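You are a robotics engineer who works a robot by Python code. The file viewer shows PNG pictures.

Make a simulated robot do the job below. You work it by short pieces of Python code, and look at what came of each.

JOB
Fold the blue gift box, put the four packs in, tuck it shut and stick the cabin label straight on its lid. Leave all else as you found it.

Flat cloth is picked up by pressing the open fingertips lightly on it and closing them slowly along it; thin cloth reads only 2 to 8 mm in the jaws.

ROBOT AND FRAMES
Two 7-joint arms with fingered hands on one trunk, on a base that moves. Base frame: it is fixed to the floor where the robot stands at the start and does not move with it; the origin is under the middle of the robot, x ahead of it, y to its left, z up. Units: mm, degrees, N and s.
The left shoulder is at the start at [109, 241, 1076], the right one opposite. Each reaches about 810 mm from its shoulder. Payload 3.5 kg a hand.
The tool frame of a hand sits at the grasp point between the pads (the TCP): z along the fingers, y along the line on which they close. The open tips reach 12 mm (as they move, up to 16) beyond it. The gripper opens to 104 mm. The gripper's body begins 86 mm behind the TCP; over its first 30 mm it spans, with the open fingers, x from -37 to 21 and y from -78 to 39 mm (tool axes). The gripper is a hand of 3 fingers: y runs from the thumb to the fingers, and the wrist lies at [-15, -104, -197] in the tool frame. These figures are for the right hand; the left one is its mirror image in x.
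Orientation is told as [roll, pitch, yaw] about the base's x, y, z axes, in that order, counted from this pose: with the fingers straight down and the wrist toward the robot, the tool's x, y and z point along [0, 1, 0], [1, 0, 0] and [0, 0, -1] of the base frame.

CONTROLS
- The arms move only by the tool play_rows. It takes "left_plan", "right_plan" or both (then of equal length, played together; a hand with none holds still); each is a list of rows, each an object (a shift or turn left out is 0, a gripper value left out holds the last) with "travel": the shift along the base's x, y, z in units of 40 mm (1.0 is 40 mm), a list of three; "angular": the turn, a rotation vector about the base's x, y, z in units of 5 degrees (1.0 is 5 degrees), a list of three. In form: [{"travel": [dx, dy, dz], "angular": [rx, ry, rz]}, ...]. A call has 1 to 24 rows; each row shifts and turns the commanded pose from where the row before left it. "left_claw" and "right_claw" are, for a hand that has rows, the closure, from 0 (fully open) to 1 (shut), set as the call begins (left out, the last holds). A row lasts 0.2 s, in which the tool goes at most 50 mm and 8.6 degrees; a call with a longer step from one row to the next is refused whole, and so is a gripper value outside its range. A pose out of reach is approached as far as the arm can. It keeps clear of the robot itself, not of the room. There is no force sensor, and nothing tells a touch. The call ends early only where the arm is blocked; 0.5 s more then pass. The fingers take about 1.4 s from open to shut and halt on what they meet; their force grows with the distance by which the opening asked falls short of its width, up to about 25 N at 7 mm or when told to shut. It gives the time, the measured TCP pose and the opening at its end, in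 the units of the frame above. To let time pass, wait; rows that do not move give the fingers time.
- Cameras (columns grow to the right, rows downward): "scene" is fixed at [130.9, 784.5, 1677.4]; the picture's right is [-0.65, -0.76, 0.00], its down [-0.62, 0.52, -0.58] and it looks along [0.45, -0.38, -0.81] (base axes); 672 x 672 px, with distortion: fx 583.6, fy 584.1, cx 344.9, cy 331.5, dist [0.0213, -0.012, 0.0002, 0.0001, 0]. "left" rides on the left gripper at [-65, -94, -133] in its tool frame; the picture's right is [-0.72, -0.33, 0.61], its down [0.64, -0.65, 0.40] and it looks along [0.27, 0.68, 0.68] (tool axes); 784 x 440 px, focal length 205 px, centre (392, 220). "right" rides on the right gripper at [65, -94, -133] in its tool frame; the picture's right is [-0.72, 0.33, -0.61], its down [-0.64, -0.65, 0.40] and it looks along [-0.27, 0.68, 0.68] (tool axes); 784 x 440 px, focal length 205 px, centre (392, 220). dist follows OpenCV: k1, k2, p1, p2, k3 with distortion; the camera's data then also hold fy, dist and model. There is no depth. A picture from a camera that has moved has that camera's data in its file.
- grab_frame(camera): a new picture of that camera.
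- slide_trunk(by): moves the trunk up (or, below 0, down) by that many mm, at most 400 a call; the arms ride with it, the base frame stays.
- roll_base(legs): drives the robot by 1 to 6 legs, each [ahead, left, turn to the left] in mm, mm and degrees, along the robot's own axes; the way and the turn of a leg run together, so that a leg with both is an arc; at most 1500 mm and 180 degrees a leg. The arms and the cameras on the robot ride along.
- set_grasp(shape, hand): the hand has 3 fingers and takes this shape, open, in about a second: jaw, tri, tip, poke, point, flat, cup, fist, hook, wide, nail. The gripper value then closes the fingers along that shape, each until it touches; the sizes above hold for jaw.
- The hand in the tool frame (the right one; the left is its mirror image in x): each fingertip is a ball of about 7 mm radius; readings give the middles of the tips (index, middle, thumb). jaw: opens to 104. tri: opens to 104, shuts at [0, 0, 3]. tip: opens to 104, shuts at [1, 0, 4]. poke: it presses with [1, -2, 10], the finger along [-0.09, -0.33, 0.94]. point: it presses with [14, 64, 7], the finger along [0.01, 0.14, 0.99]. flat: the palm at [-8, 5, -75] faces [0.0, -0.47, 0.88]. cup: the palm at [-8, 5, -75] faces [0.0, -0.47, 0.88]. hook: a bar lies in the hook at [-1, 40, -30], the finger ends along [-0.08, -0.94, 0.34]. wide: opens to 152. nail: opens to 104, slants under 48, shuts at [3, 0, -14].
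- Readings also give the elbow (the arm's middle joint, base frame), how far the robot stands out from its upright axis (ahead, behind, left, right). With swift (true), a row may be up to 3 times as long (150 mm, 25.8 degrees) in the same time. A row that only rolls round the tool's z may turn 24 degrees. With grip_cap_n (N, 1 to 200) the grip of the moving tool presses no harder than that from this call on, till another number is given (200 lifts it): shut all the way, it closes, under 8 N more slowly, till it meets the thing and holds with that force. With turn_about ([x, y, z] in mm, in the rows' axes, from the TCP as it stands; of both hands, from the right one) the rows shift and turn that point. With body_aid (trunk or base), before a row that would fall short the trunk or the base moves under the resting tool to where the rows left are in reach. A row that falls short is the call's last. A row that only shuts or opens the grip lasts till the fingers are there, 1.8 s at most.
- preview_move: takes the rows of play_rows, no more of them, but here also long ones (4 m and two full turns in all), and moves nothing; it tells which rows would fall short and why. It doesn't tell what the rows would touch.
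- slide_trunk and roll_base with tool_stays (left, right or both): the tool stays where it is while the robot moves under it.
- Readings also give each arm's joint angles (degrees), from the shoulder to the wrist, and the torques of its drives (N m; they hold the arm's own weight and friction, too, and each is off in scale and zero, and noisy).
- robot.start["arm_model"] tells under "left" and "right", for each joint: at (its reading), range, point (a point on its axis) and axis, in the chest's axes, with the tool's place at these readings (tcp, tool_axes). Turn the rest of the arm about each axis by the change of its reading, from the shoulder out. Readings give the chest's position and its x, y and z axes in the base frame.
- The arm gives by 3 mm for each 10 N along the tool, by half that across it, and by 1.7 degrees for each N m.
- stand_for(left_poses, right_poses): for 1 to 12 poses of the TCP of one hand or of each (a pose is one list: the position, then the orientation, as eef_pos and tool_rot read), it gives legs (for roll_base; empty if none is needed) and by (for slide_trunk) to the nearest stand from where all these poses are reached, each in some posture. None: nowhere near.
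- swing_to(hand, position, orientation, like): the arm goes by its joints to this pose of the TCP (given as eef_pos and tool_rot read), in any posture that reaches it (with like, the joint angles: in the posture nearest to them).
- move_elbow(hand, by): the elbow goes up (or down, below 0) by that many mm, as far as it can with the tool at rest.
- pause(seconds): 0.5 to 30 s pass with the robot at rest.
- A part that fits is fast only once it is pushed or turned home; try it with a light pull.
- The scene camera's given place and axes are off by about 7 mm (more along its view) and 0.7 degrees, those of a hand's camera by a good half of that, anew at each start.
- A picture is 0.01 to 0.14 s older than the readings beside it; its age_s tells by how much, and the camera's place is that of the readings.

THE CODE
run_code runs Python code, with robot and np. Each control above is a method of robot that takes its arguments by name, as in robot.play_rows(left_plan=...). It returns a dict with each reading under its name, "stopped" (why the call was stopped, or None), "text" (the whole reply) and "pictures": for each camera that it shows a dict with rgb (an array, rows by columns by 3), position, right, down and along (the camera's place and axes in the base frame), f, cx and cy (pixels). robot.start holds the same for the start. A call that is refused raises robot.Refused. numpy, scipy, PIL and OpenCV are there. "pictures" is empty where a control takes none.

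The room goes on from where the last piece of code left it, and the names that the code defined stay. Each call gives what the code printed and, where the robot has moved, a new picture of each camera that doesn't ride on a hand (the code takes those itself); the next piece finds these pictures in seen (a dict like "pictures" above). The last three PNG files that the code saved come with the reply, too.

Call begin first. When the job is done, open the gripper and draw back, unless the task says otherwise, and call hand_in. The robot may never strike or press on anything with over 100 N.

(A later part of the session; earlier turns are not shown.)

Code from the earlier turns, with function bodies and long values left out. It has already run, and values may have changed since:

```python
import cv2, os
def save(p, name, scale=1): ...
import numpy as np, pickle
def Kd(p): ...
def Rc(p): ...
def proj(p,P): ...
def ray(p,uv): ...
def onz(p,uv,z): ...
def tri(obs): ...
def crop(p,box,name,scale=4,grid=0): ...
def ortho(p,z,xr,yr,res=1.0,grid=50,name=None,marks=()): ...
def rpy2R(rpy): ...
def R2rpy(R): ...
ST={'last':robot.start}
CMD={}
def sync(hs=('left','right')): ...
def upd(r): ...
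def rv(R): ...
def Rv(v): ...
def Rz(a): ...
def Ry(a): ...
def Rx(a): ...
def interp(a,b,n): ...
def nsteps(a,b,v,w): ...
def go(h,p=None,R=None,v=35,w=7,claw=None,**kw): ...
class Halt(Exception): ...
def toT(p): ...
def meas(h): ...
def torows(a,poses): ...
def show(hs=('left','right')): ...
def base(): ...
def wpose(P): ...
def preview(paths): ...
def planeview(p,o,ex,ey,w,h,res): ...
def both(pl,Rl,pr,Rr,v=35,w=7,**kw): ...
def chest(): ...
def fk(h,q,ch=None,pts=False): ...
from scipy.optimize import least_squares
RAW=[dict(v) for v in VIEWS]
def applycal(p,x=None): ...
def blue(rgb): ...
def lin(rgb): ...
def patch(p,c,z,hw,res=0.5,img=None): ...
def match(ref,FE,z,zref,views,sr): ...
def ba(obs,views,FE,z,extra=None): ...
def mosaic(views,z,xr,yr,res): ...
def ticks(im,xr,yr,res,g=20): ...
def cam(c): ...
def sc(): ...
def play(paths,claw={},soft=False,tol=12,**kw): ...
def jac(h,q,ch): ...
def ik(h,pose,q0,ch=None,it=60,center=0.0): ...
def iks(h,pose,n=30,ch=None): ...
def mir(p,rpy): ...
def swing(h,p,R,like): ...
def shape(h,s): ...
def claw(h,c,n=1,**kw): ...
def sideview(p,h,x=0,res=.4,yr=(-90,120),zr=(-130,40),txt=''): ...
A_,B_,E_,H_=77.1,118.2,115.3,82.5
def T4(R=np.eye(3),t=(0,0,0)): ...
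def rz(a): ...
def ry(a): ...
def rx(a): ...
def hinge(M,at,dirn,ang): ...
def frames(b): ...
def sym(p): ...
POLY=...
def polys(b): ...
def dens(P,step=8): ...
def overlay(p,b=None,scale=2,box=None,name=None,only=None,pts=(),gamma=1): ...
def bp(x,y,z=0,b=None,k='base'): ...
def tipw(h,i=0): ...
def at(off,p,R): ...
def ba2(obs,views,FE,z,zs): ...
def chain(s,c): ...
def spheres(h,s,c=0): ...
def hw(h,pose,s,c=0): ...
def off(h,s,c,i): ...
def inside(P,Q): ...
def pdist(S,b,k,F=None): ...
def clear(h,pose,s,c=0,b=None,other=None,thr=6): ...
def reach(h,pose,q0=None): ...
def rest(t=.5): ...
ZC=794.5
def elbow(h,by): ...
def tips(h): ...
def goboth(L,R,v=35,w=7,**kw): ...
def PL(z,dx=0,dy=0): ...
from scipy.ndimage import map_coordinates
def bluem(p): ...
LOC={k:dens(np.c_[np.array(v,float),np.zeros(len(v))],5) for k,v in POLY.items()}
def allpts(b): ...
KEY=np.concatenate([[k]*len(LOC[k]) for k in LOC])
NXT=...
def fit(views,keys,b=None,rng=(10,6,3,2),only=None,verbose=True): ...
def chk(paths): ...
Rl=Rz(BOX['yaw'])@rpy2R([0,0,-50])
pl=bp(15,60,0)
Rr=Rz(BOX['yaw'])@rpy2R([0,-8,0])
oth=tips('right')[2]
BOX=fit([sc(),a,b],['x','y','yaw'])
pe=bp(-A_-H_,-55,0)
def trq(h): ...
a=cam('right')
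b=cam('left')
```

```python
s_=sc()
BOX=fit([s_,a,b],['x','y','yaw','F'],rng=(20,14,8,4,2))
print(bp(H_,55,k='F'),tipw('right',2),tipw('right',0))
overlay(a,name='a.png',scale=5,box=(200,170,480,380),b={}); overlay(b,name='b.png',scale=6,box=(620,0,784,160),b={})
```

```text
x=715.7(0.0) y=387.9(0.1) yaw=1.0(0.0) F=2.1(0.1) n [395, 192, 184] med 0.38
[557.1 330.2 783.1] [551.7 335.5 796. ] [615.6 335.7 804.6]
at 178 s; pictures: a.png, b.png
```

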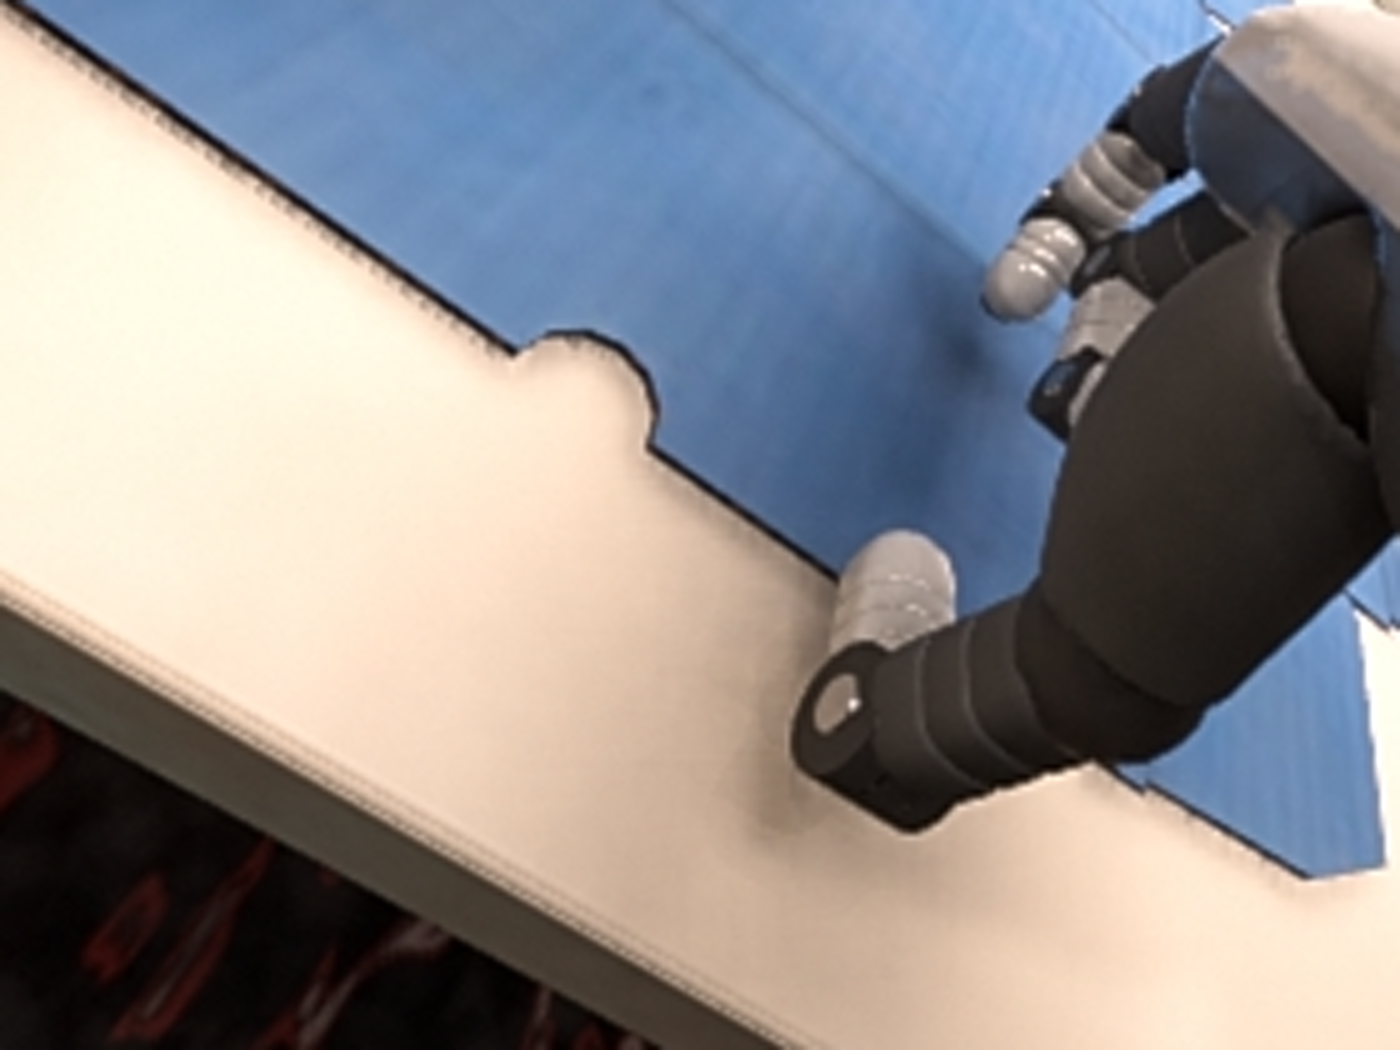

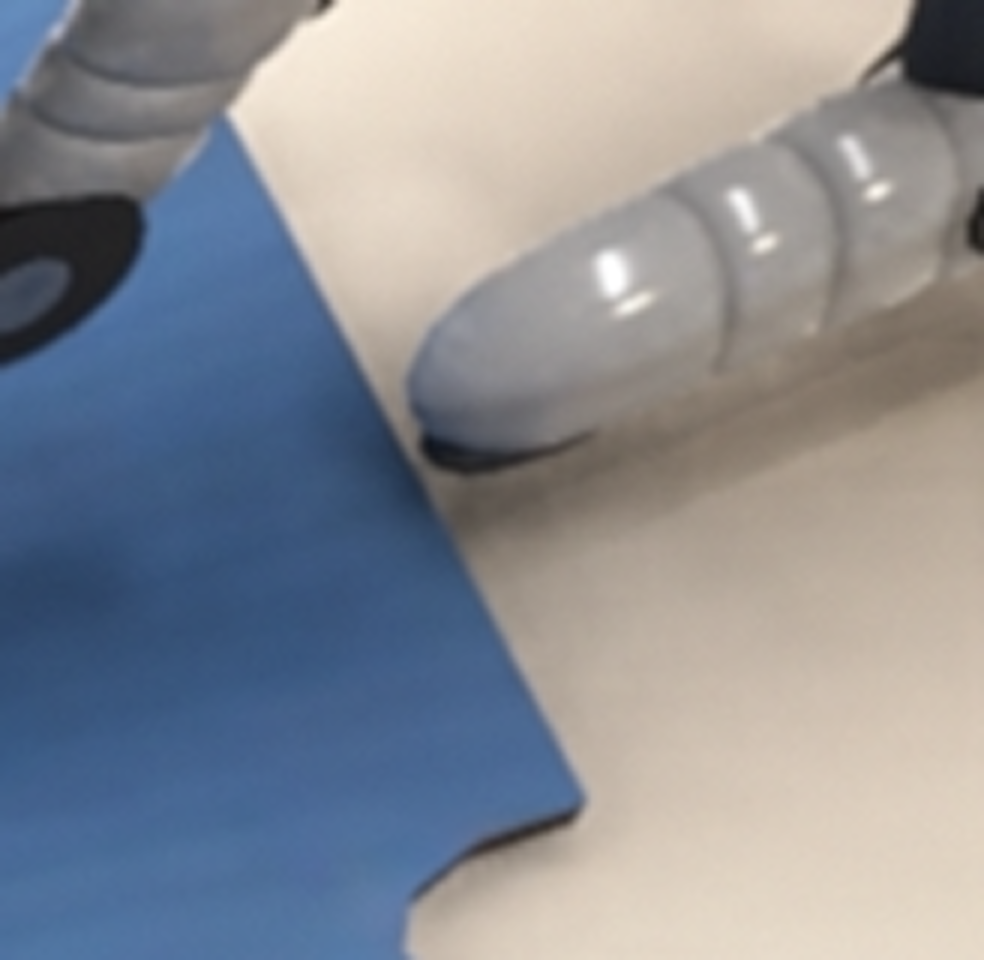

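```python
def fe(ang,r=H_,yy=50):
    b_=dict(BOX); b_['F']=ang; return bp(r,yy,0,b_,'F')
e=fe(BOX['F']); print(e)
go('right',*at(oth,[e[0]-12,e[1],795],Rr),v=6)
go('right',*at(oth,[e[0]-12,e[1],787.5],Rr),v=4)
go('right',*at(oth,[e[0]-3,e[1],787.5],Rr),v=3); rest(); print(tipw('right',2),meas('right')[0]-CMD['right'][0])
path=[at(oth,fe(t)+[-3,0,7.5],Rr) for t in np.arange(2,16.1,2)]
play({'right':path}); rest(); print(tipw('right',2),meas('right')[0]-CMD['right'][0])
a=cam('right'); b=cam('left')
BOX=fit([a,b],['x','y','yaw','F'],rng=(20,14,8,4,2))
overlay(a,name='a.png'); overlay(b,name='b.png')
```

```text
[557.  335.2 783.1]
[549.9 334.8 788.2] [-3.1 -0.3 -0. ]
[555.9 335.3 809. ] [-1.1 -0.2 -0.9]
x=718.6(0.1) y=385.2(0.4) yaw=1.7(0.0) F=2.5(0.1) n [186, 185] med 0.73
at 183 s; pictures: scene, a.png, b.png
```

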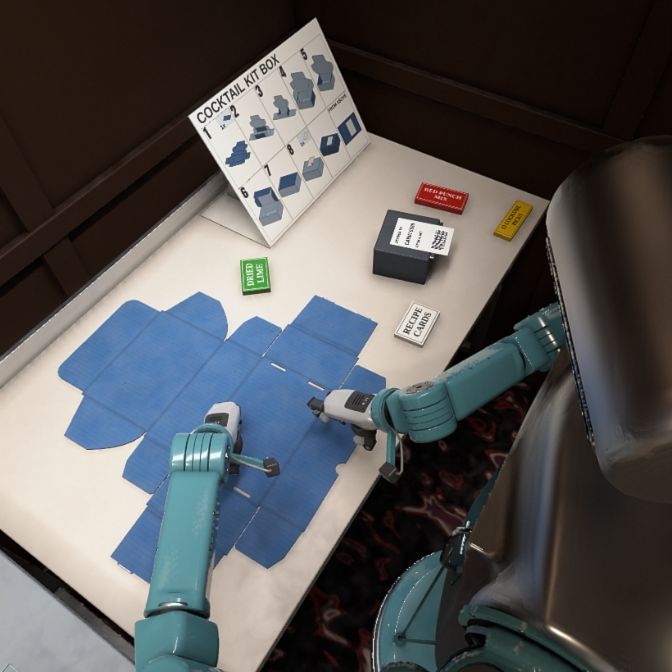

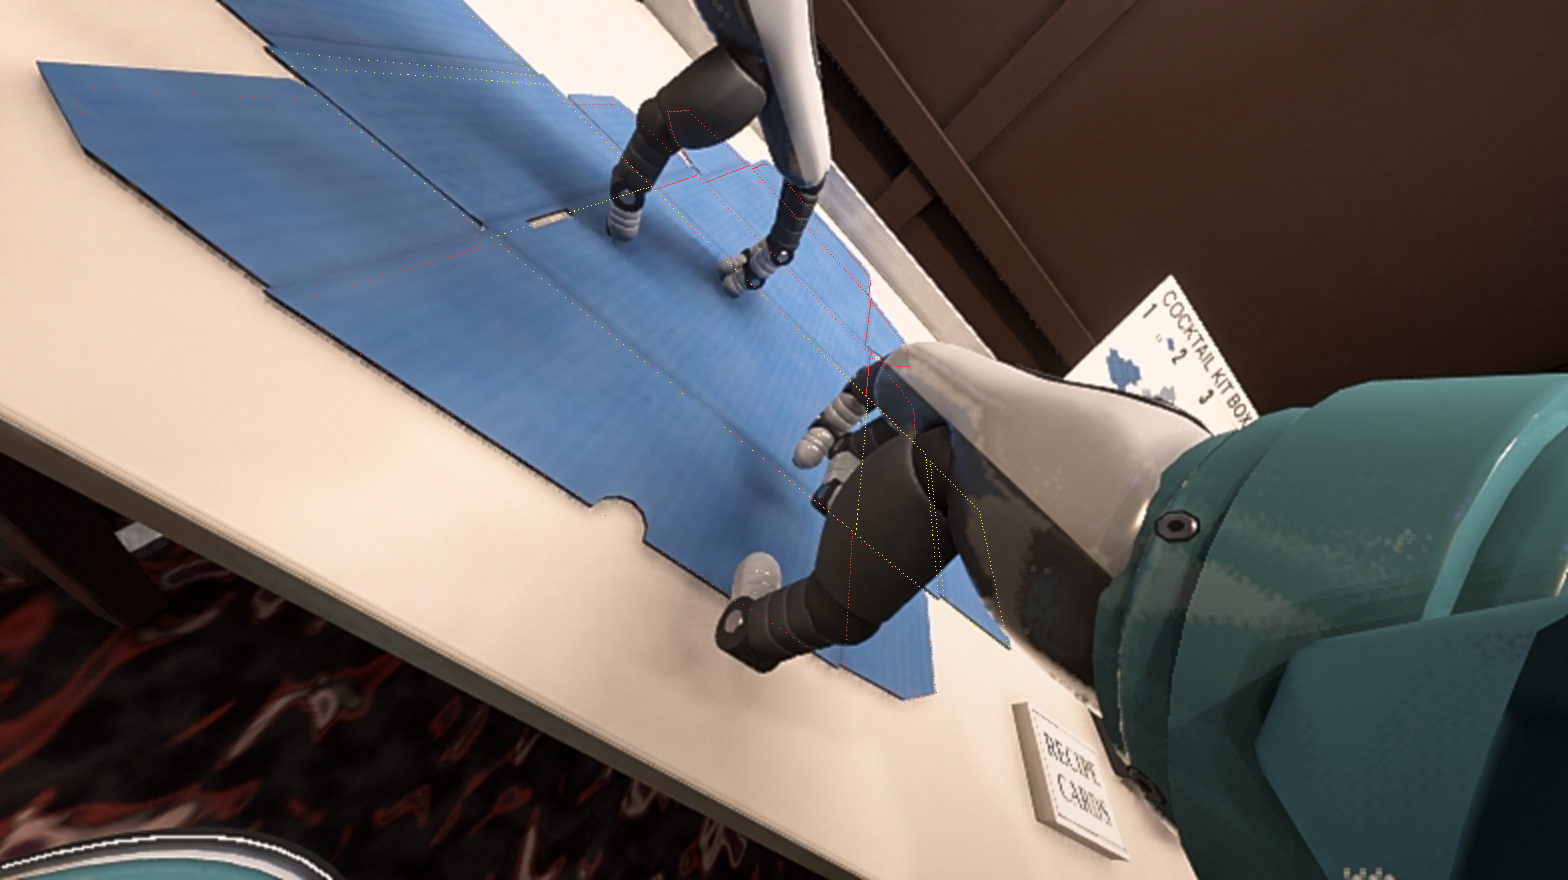

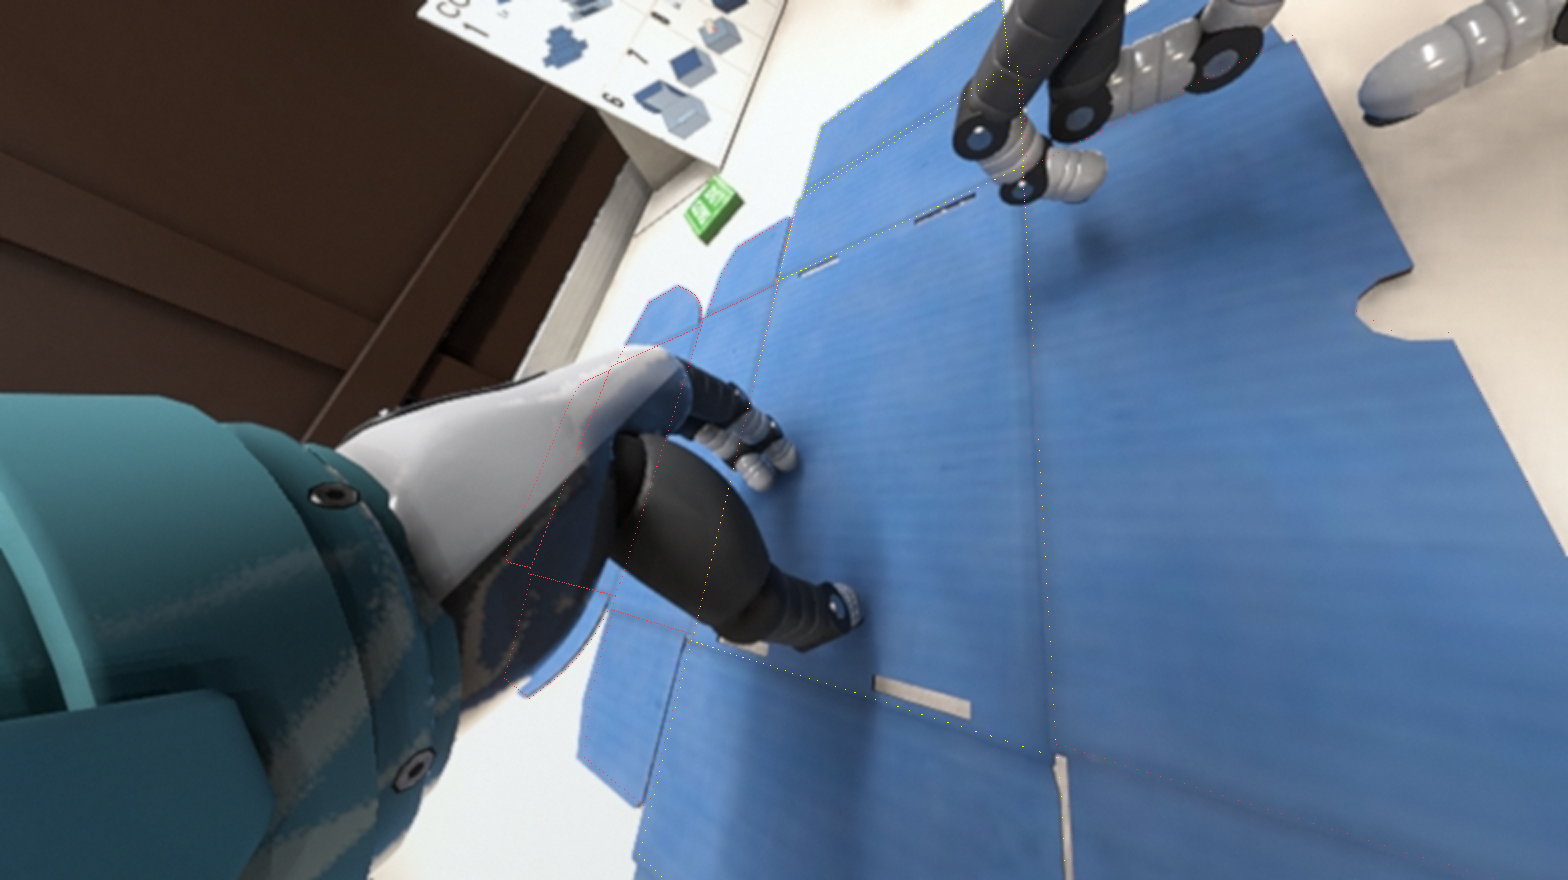

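```python
goboth((CMD['left'][0]+[0,20,50],CMD['left'][1]),(CMD['right'][0]+[0,-40,50],CMD['right'][1]),v=20)
shape('left','point'); shape('right','point'); rest(1)
BOX=fit([cam('scene'),cam('left'),cam('right')],['x','y','yaw','F'])
ol=tips('left')[0]; orr=tips('right')[0]; print(ol,orr)
Rl=rpy2R([0,0,-20]); Rr=rpy2R([0,0,20])
def notch(b,z,g=7):
    pl=bp(77.5+g,187+g,0,b); pr=bp(77.5+g,-187-g,0,b); pl[2]=pr[2]=z
    return at(ol,pl,Rl),at(orr,pr,Rr)
L,R=notch(BOX,830,12); print(reach('left',L),reach('right',R))
goboth(*notch(BOX,850,12),v=30)
for z in (795,789,786,784):
    goboth(*notch(BOX,z,12),v=20 if z>790 else 5); rest()
    for h in ('left','right'): print(z,h,meas(h)[0]-CMD[h][0],tipw(h,0),trq(h))
a=cam('right'); b=cam('left'); overlay(a,name='a.png')
```

```text
x=716.8(0.0) y=387.8(0.1) yaw=1.6(0.0) F=3.0(0.1) n [383, 264, 268] med 0.38
[-14.1  63.6  -0.8] [14.2 62.  -0.4]
q[ 51  49 -59  98  44 -54  28] e0 m46 q[ 49  45 -53  94  45 -56  22] e0 m50
795 left [0.8 0.6 0.8] [801.5 589.8 796. ] [10.2  3.6  7.1  3.8]
795 right [-0.4  1.2 -2. ] [811.5 192.4 793. ] [12.4  3.8  4.5  3. ]
789 left [ 0.7  0.2 -0.8] [801.5 589.4 788.4] [10.   3.5  6.7  3.8]
789 right [-1.8  0.6 -0.3] [810.1 191.8 788.7] [12.3  3.4  4.2  2.8]
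786 left [-0.6  0.1  0.1] [800.2 589.3 786.4] [9.6 3.8 6.6 3.4]
786 right [-1.5 -0.5  0.1] [811.5 191.3 786.4] [10.7  3.3  4.2  2.3]
784 left [0.7 1.7 0.5] [801.7 590.4 785. ] [9.2 3.1 5.8 3.3]
784 right [-1.1 -0.   1.2] [811.8 191.6 785.3] [10.5  2.8  3.2  1.5]
at 196 s; pictures: scene, a.png
```

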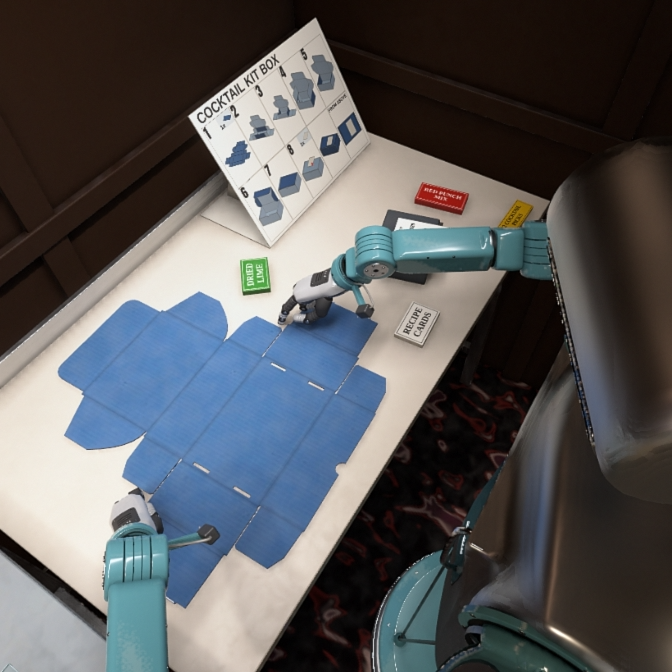

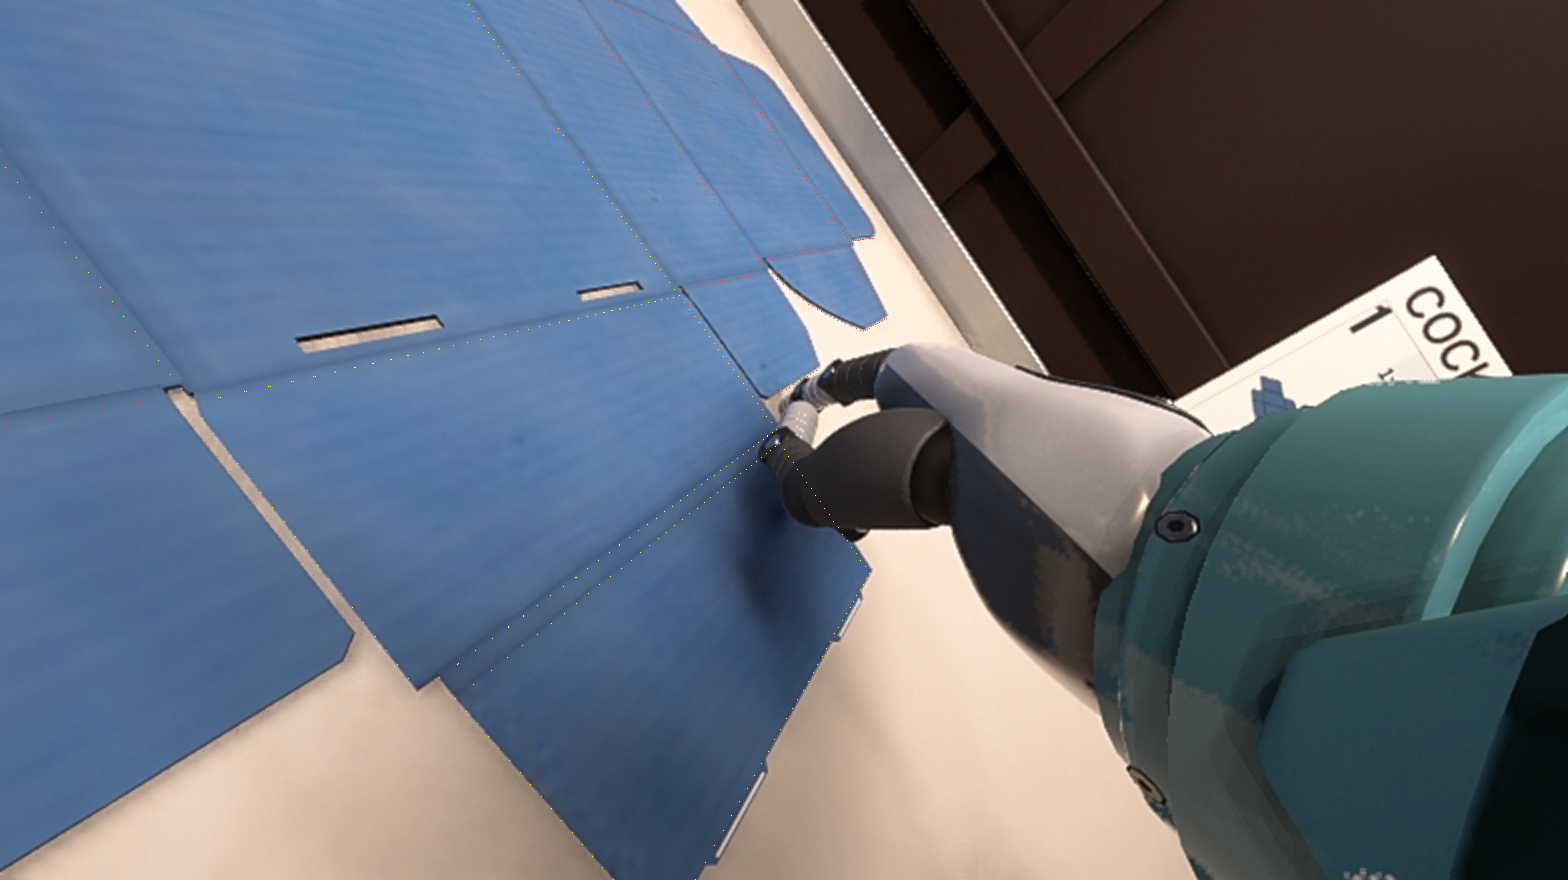

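```python
goboth(*notch(BOX,784,5.5),v=4)
b1=dict(BOX); b1.update(x=700,y=423,yaw=0.5); goboth(*notch(b1,784,5.5),v=6)
b1.update(x=632,y=425,yaw=0); goboth(*notch(b1,784,5.5),v=10); rest(); show()
a=cam('right'); b=cam('left')
BOX=fit([cam('scene'),a,b],['x','y','yaw','F'],b1,rng=(15,8,4,2)); overlay(a,name='a.png')
```

```text
left pos [660.7 652.9 784. ] rpy [  0.3  -0.4 -19.7] err [0.7 0.4 0.8] [ 0.1 -0.5  0.3] open 95.8 q [ 43  62 -67 111  32 -44  43] elb [ 374.  887. 1069.]
right pos [663.5 196.9 784. ] rpy [-0.  -0.5 19.8] err [ 1.9 -1.1  0.4] [ 0.2 -0.5 -0.2] open 0.1 q [ 29  45 -47 112  26 -59  34] elb [364. -45. 995.]
x=632.1(0.1) y=426.0(0.1) yaw=0.2(0.0) F=-8.1(2.1) n [359, 193, 164] med 0.63
at 201 s; pictures: scene, a.png
```

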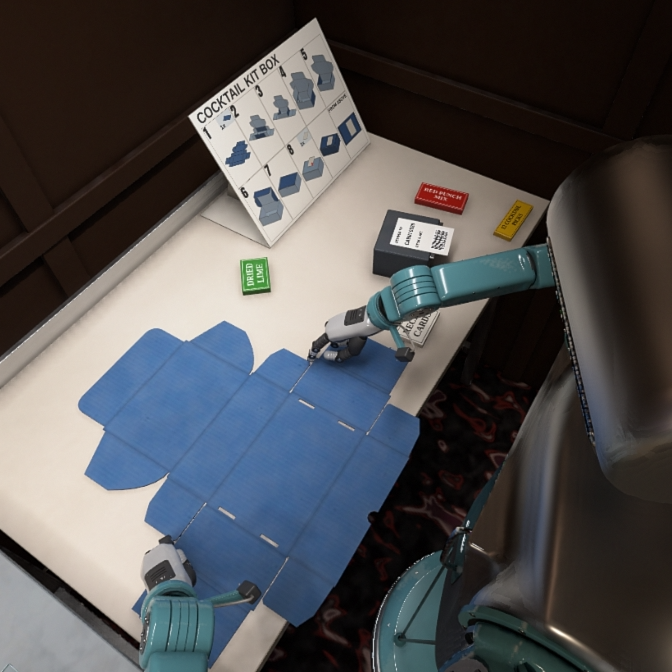

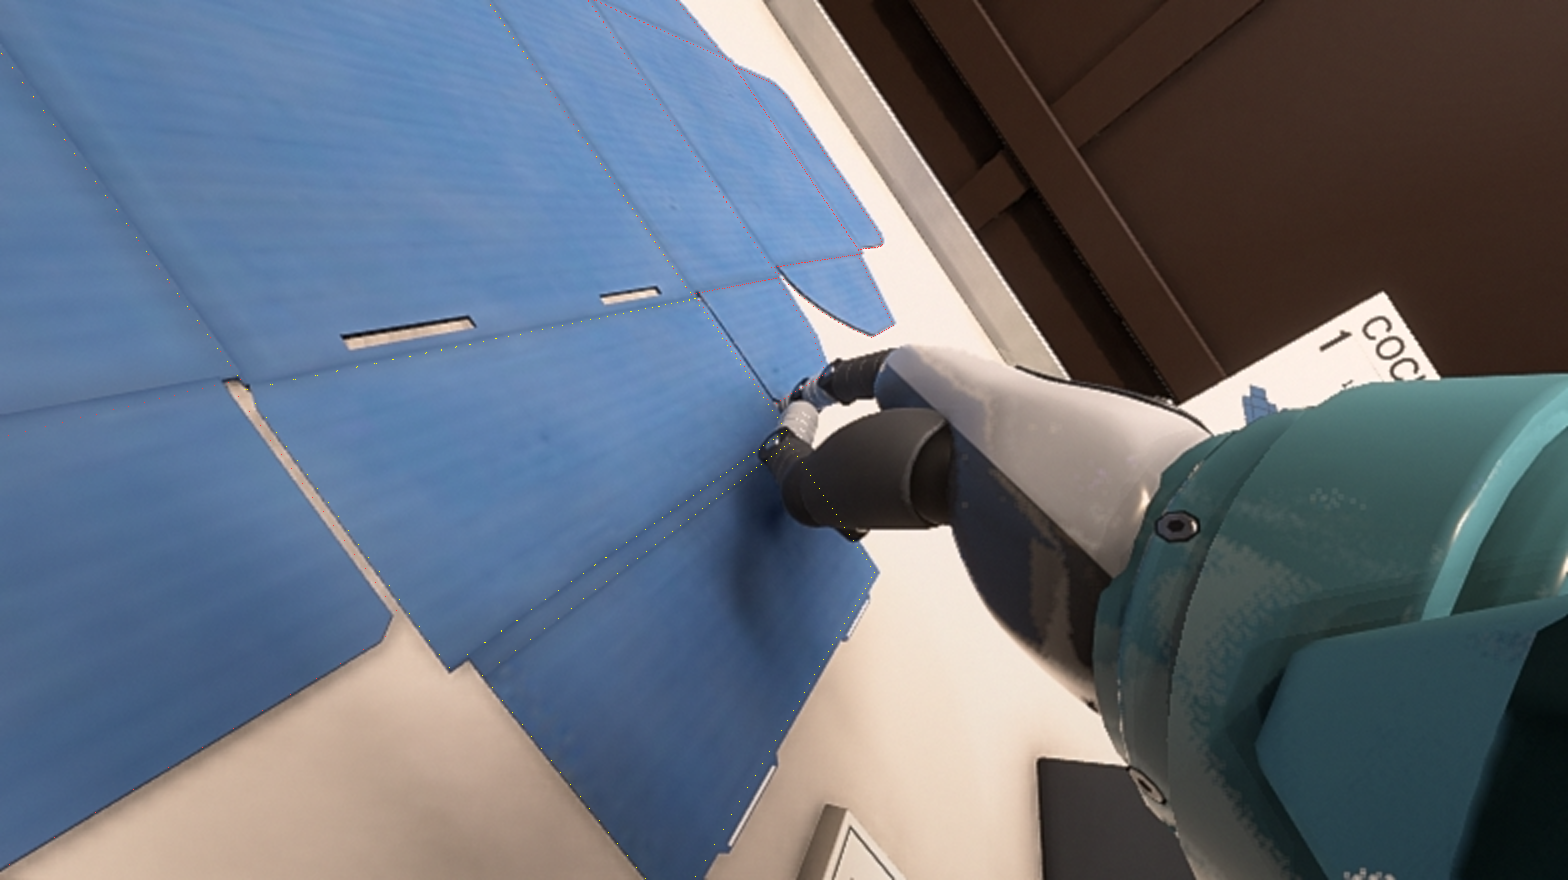

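```python
BOX['F']=3
b1.update(x=550,y=425,yaw=0); goboth(*notch(b1,784,5.5),v=10); rest(); show()
goboth(*notch(b1,786,11),v=5); goboth(*notch(b1,880,11),v=25)
r=upd(robot.roll_base(legs=[[-110,30,0.5]])); sync(); print(base())
a=cam('right'); b=cam('left')
BOX=fit([cam('scene'),a,b],['x','y','yaw','F'],b1,rng=(15,8,4,2)); overlay(a,name='a.png'); show()
```

```text
left pos [579.  652.3 785.5] rpy [ -0.1  -0.4 -20. ] err [ 1.  -0.3  2.3] [-0.2 -0.3 -0. ] open 95.8 q [ 31  71 -66 126  18 -45  56] elb [ 330.  911. 1090.]
right pos [580.3 196.9 784.4] rpy [-0.1 -0.6 19.8] err [ 0.7 -1.   0.8] [ 0.1 -0.6 -0.2] open 0.1 q [ 16  52 -46 127  16 -60  42] elb [ 313.  -76. 1001.]
(array([ 86.4, 423.5]), 0.09999999999999787)
x=549.5(0.1) y=426.0(0.1) yaw=0.5(0.0) F=-2.5(0.9) n [365, 290, 297] med 0.38
left pos [473.2 690.  879.3] rpy [  0.    0.1 -19.6] err [0. 0. 0.] [0. 0. 0.] open 0.0 q [ 41  79 -60 138  36 -53  50] elb [ 213.  957. 1137.]
right pos [476.9 225.6 878.5] rpy [-0.   0.2 20.5] err [0. 0. 0.] [0. 0. 0.] open 96.0 q [ 26  57 -41 139  31 -74  43] elb [ 235.  -59. 1037.]
at 208 s; pictures: scene, a.png
```

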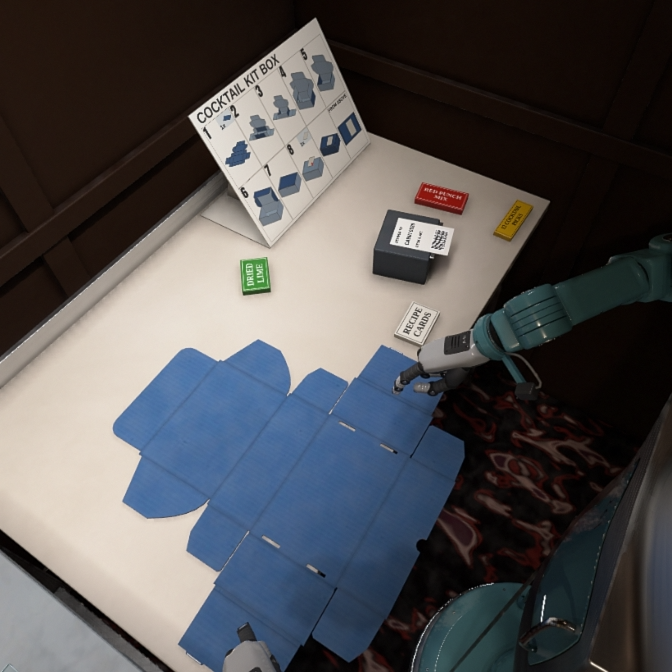

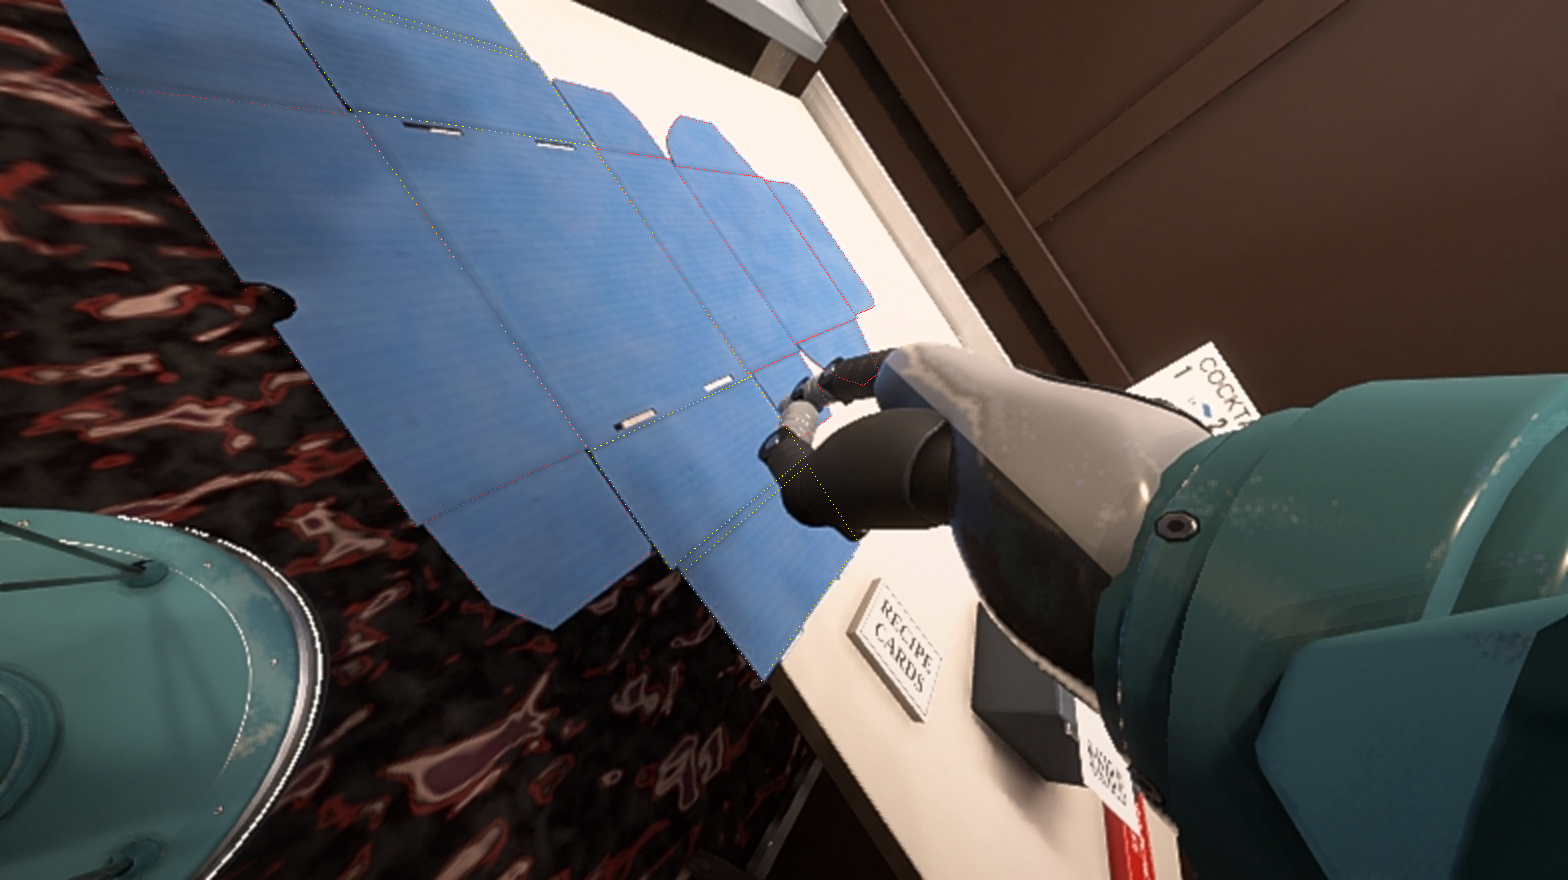

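```python
r=upd(robot.roll_base(legs=[[-120,0,0]])); sync(); print(base())
def wb(**k): b=dict(BOX); b.update(k); return b
def BR(rpy,yaw0=0): return Rz(BOX['yaw']+yaw0)@rpy2R(rpy)
HL=(np.r_[bp(22,62)[:2],ZC-3],BR([0,0,-60]))
SL_=hw('left',HL,'jaw',.4)
print(reach('left',HL))
def fpose(t,r=66,s=55):
    pit=np.interp(t,[-15,0,100],[-72,-68,-5])
    return at(off('right','jaw',.3,2),bp(r,s,-10,wb(F=t),'F'),BR([0,pit,0],np.interp(t,[0,90],[15,5])))
q=ST['last']['right_joint angles']
for t in (-15,0,20,40,60,80,100,120,135):
    P=fpose(t); q,e,m,_=ik('right',P,q,center=1)
    print(t,P[0],q.round(),round(e),round(m),clear('right',P,'jaw',.3,wb(F=max(t,0)),SL_),'|',clear('left',HL,'jaw',.4,wb(F=t)))
```

```text
(array([-25.9, 421.4]), -0.10000000000000142)
q[ 61  13 -58  53  70 -53 -36] e0 m36
-15 [422.7 373.  795.5] [  24.   23.  -81.   77. -104.  -72.  133.] 0 39  | base:middletip/-0.5 table:middletip/1.2
0 [420.7 373.7 811.4] [  22.   26.  -77.   87. -100.  -65.  126.] 0 46 F:thumb2/-5.5 | base:middletip/-0.5 table:middletip/1.2
20 [429.8 375.1 830.4] [ 11.  25. -59. 103. -84. -47. 102.] 0 41 F:thumb2/-3.0 | base:middletip/-0.5 table:middletip/1.2
40 [445.9 375.8 846.1] [ 10.  20. -49. 112. -53. -46.  68.] 0 32 F:thumb2/-0.6 | base:middletip/-0.5 table:middletip/1.2
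60 [467.4 375.7 856.1] [ 19.  17. -48. 114. -28. -60.  52.] 0 30 F:thumbtip/0.5 | base:middletip/-0.5 table:middletip/1.2
80 [492.3 374.9 858.6] [ 32.  16. -50. 109. -10. -74.  48.] 0 35 F:thumbtip/0.5 | base:middletip/-0.5 table:middletip/1.2
100 [517.6 374.5 852.8] [ 53.  19. -63.  97.  13. -79.  58.] 0 36 F:thumbtip/0.5 | base:middletip/-0.5 table:middletip/1.2
120 [540.3 374.7 848.2] [ 58.  19. -67.  91.  17. -74.  59.] 0 41 F:thumbtip/0.5 | base:middletip/-0.5 table:middletip/1.2
135 [555.6 374.8 839.8] [ 58.  17. -67.  86.  17. -71.  58.] 0 40 F:thumbtip/0.5 | base:middletip/-0.5 F:thumb1/4.6 table:middletip/1.2
at 210 s; pictures: scene
```

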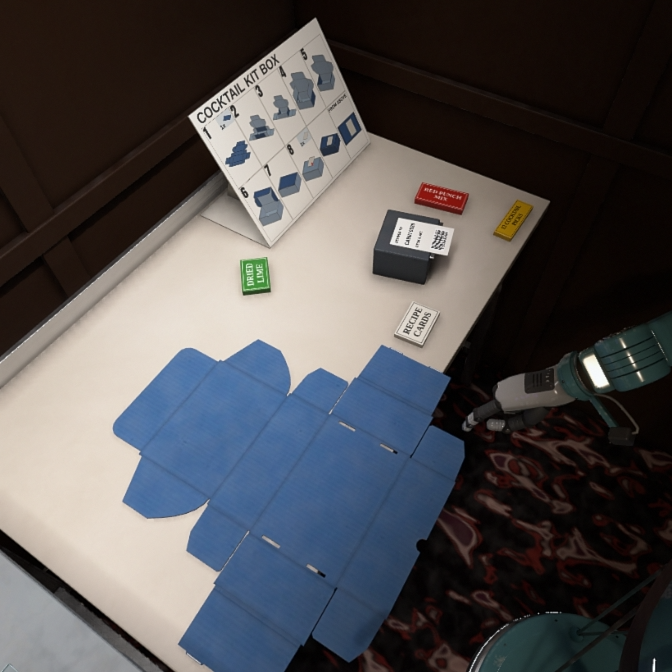

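```python
def wp(h,ways,v=30,w=7):
    out=[]; a=CMD[h]
    for b in ways: out+=interp(a,b,nsteps(a,b,v,w)); a=b
    return out
def run(paths,claw={},**kw):
    t=chk(paths)
    if t!='ok': print(t); raise Halt('preview')
    return play(paths,claw,**kw)
def mv(h,ways,v=30,w=7,claw=None,**kw): return run({h:wp(h,ways,v,w)},{h:claw},**kw)
def sh(P,d): return (P[0]+np.array(d,float),P[1])
shape('left','jaw'); shape('right','jaw')
mv('left',[sh(HL,[0,0,60]),sh(HL,[0,0,12])],claw=.4); mv('left',[HL],v=6)
P=fpose(-15)
mv('right',[sh(P,[-70,-30,90]),sh(P,[-60,0,0])],claw=.3); show()
mv('right',[P],v=15)
mv('right',[fpose(t) for t in range(-10,61,5)],v=10); rest()
b=cam('left'); s_=cam('scene'); BOX=fit([s_,b],['x','y','yaw','F'],wb(F=60),rng=(12,6,3,2))
mv('right',[fpose(t) for t in range(55,9,-5)],v=10); rest(1)
b=cam('left'); s_=cam('scene'); a=cam('right')
for f0 in (20,35,50): _=fit([s_,b],['F'],wb(F=f0),rng=(12,6,3,2))
overlay(b,name='a.png'); overlay(a,name='b.png')
```

```text
left pos [572.5 486.1 794.3] rpy [  0.1  -0.2 -59.5] err [ 1.4 -2.1  2.8] [-0.1 -0.2  0. ] open 61.4 q [ 64  15 -65  53  75 -50 -35] elb [ 292.  717. 1044.]
right pos [363.  374.1 794.4] rpy [ -0.4 -72.3  15.8] err [ 0.3  1.2 -1.1] [-0.  -0.3 -0. ] open 72.4 q [   1   19  -55   83 -130  -60  139] elb [ 19. 110. 906.]
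x=554.0(0.1) y=424.7(0.2) yaw=1.7(0.0) F=51.9(0.2) n [356, 103] med 0.37
F=27.2(0.4) n [331, 122] med 1.12
F=27.1(0.4) n [331, 122] med 1.12
F=43.6(0.4) n [280, 127] med 1.12
at 229 s; pictures: scene, a.png, b.png
```

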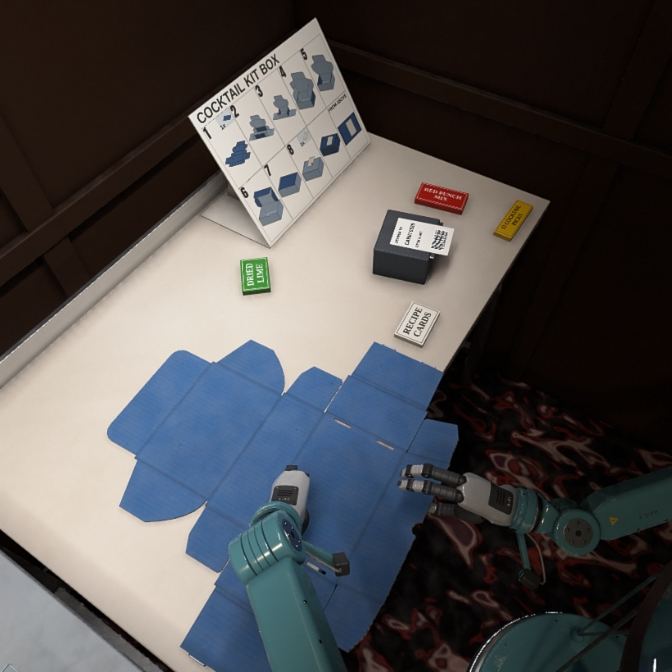

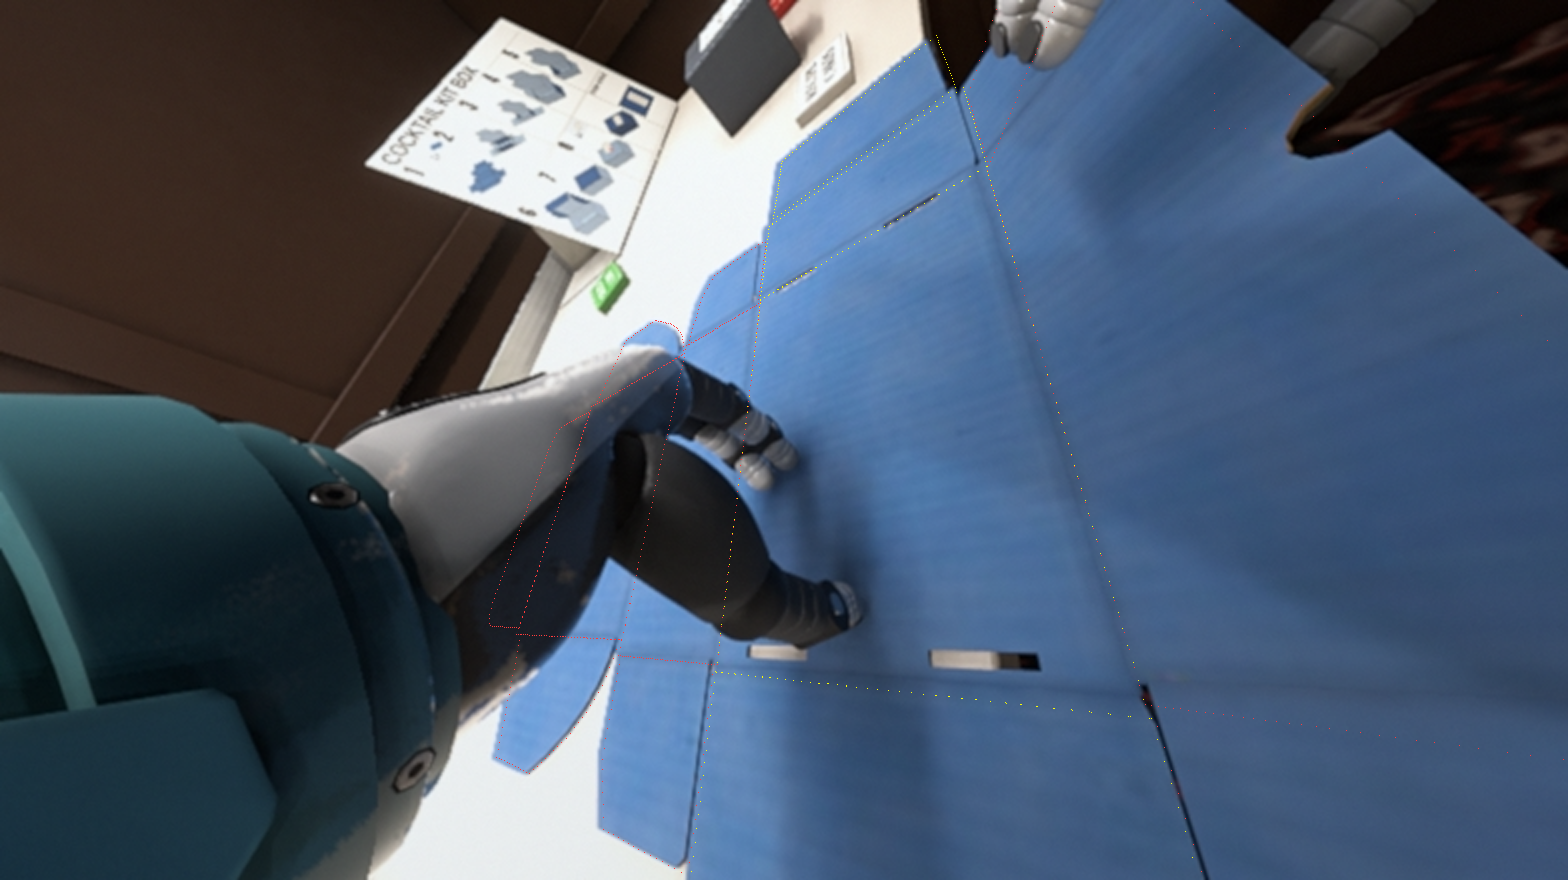

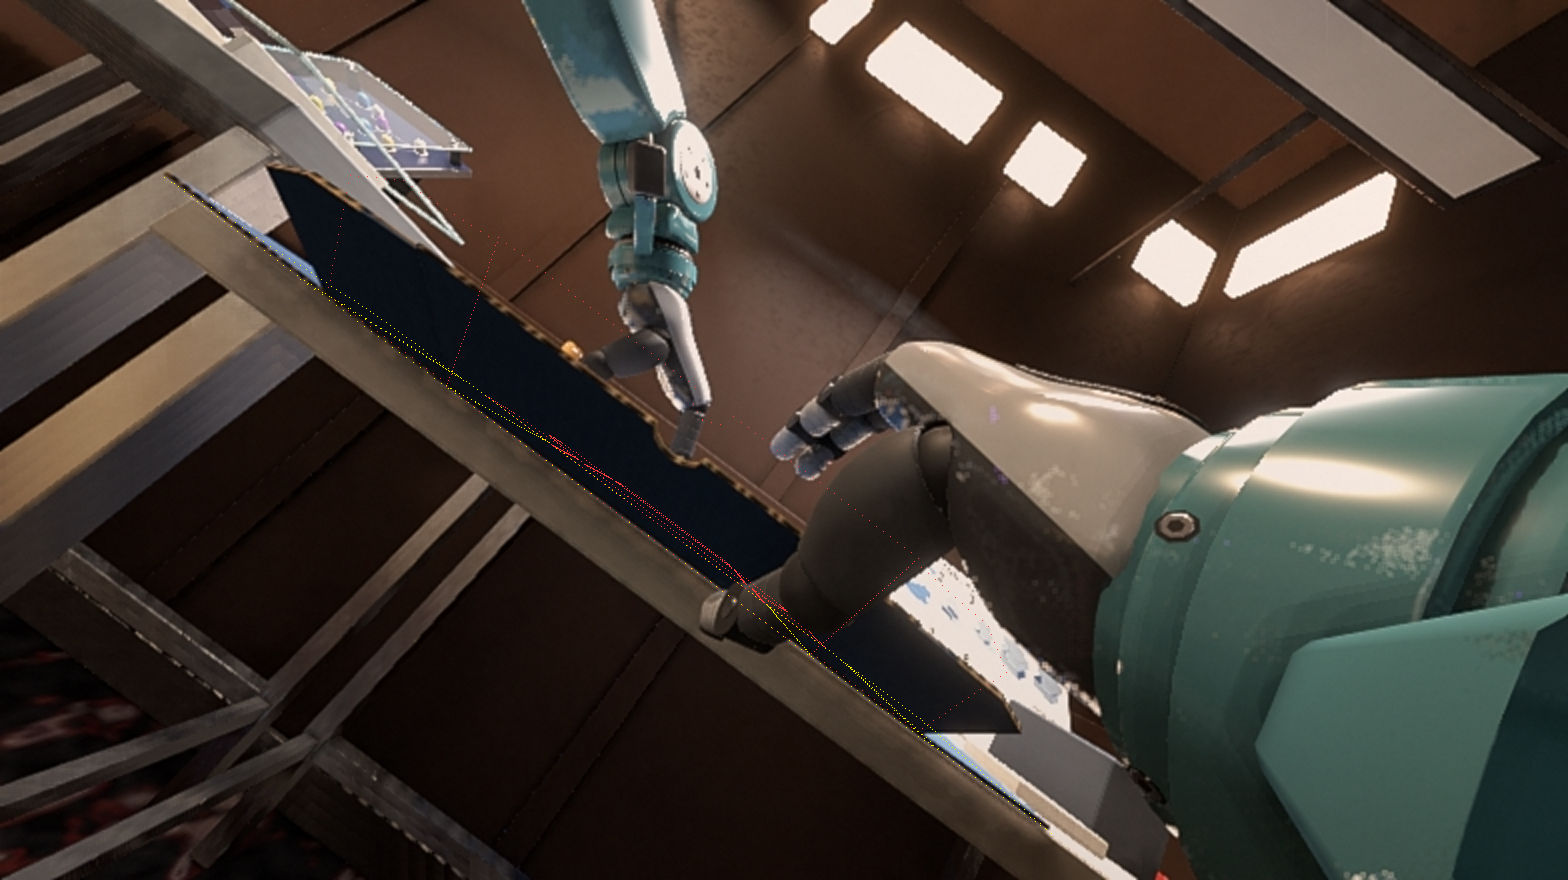

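```python
BOX=fit([s_,b],['x','y','yaw','F'],wb(F=28),rng=(8,6,3,2))
print(trq('left')); go('left',CMD['left'][0]+[0,0,-3],v=3); rest(); print(trq('left')); show(['left'])
mv('right',[fpose(t) for t in range(15,91,5)],v=10); rest()
b=cam('left'); s_=cam('scene'); BOX=fit([s_,b],['x','y','yaw','F'],wb(F=88),rng=(12,6,3,2)); show(); print(tips('right')[2])
mv('right',[fpose(t) for t in range(95,116,5)],v=10); rest()
b=cam('left'); s_=cam('scene'); BOX=fit([s_,b],['x','y','yaw','F'],wb(F=113),rng=(12,6,3,2)); overlay(b,name='a.png')
mv('right',[fpose(t) for t in range(110,64,-5)],v=10); rest(1)
b=cam('left'); s_=cam('scene'); a=cam('right')
BOX=fit([s_,b,a],['x','y','yaw','F'],wb(F=86),rng=(12,6,3,2))
overlay(b,name='b.png'); overlay(a,name='c.png')
```

```text
x=555.4(0.1) y=423.3(0.1) yaw=2.5(0.0) F=26.8(0.2) n [370, 167] med 0.37
[8.9 0.3 2.9 2.8]
[6.3 0.5 1.4 1.7]
left pos [573.4 486.  794.6] rpy [  0.4  -0.4 -59.5] err [ 2.4 -2.2  6.1] [-0.1 -0.5  0. ] open 61.2 q [ 65  15 -68  53  78 -48 -34] elb [ 293.  714. 1050.]
x=559.9(0.1) y=423.3(0.2) yaw=4.0(0.0) F=83.7(0.1) n [464, 189] med 0.39
left pos [574.5 485.3 795.4] rpy [  0.4  -0.3 -59.3] err [ 3.5 -2.9  6.9] [-0.1 -0.5  0.2] open 61.4 q [ 65  15 -68  53  78 -48 -34] elb [ 293.  714. 1050.]
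right pos [511.2 370.9 855. ] rpy [ -0.2 -11.2   7.9] err [-1.7  0.8 -1.7] [-0.2  0.1  0.3] open 71.8 q [ 35  12 -44 102  -2 -76  40] elb [197. 141. 942.]
[  0.1 -43.7   3. ]
x=560.7(0.1) y=423.0(0.2) yaw=5.3(0.0) F=109.9(0.3) n [393, 235] med 0.61
x=563.7(0.1) y=423.1(0.2) yaw=5.3(0.0) F=84.7(0.4) n [317, 154, 174] med 0.7
at 239 s; pictures: scene, a.png, b.png, c.png
```

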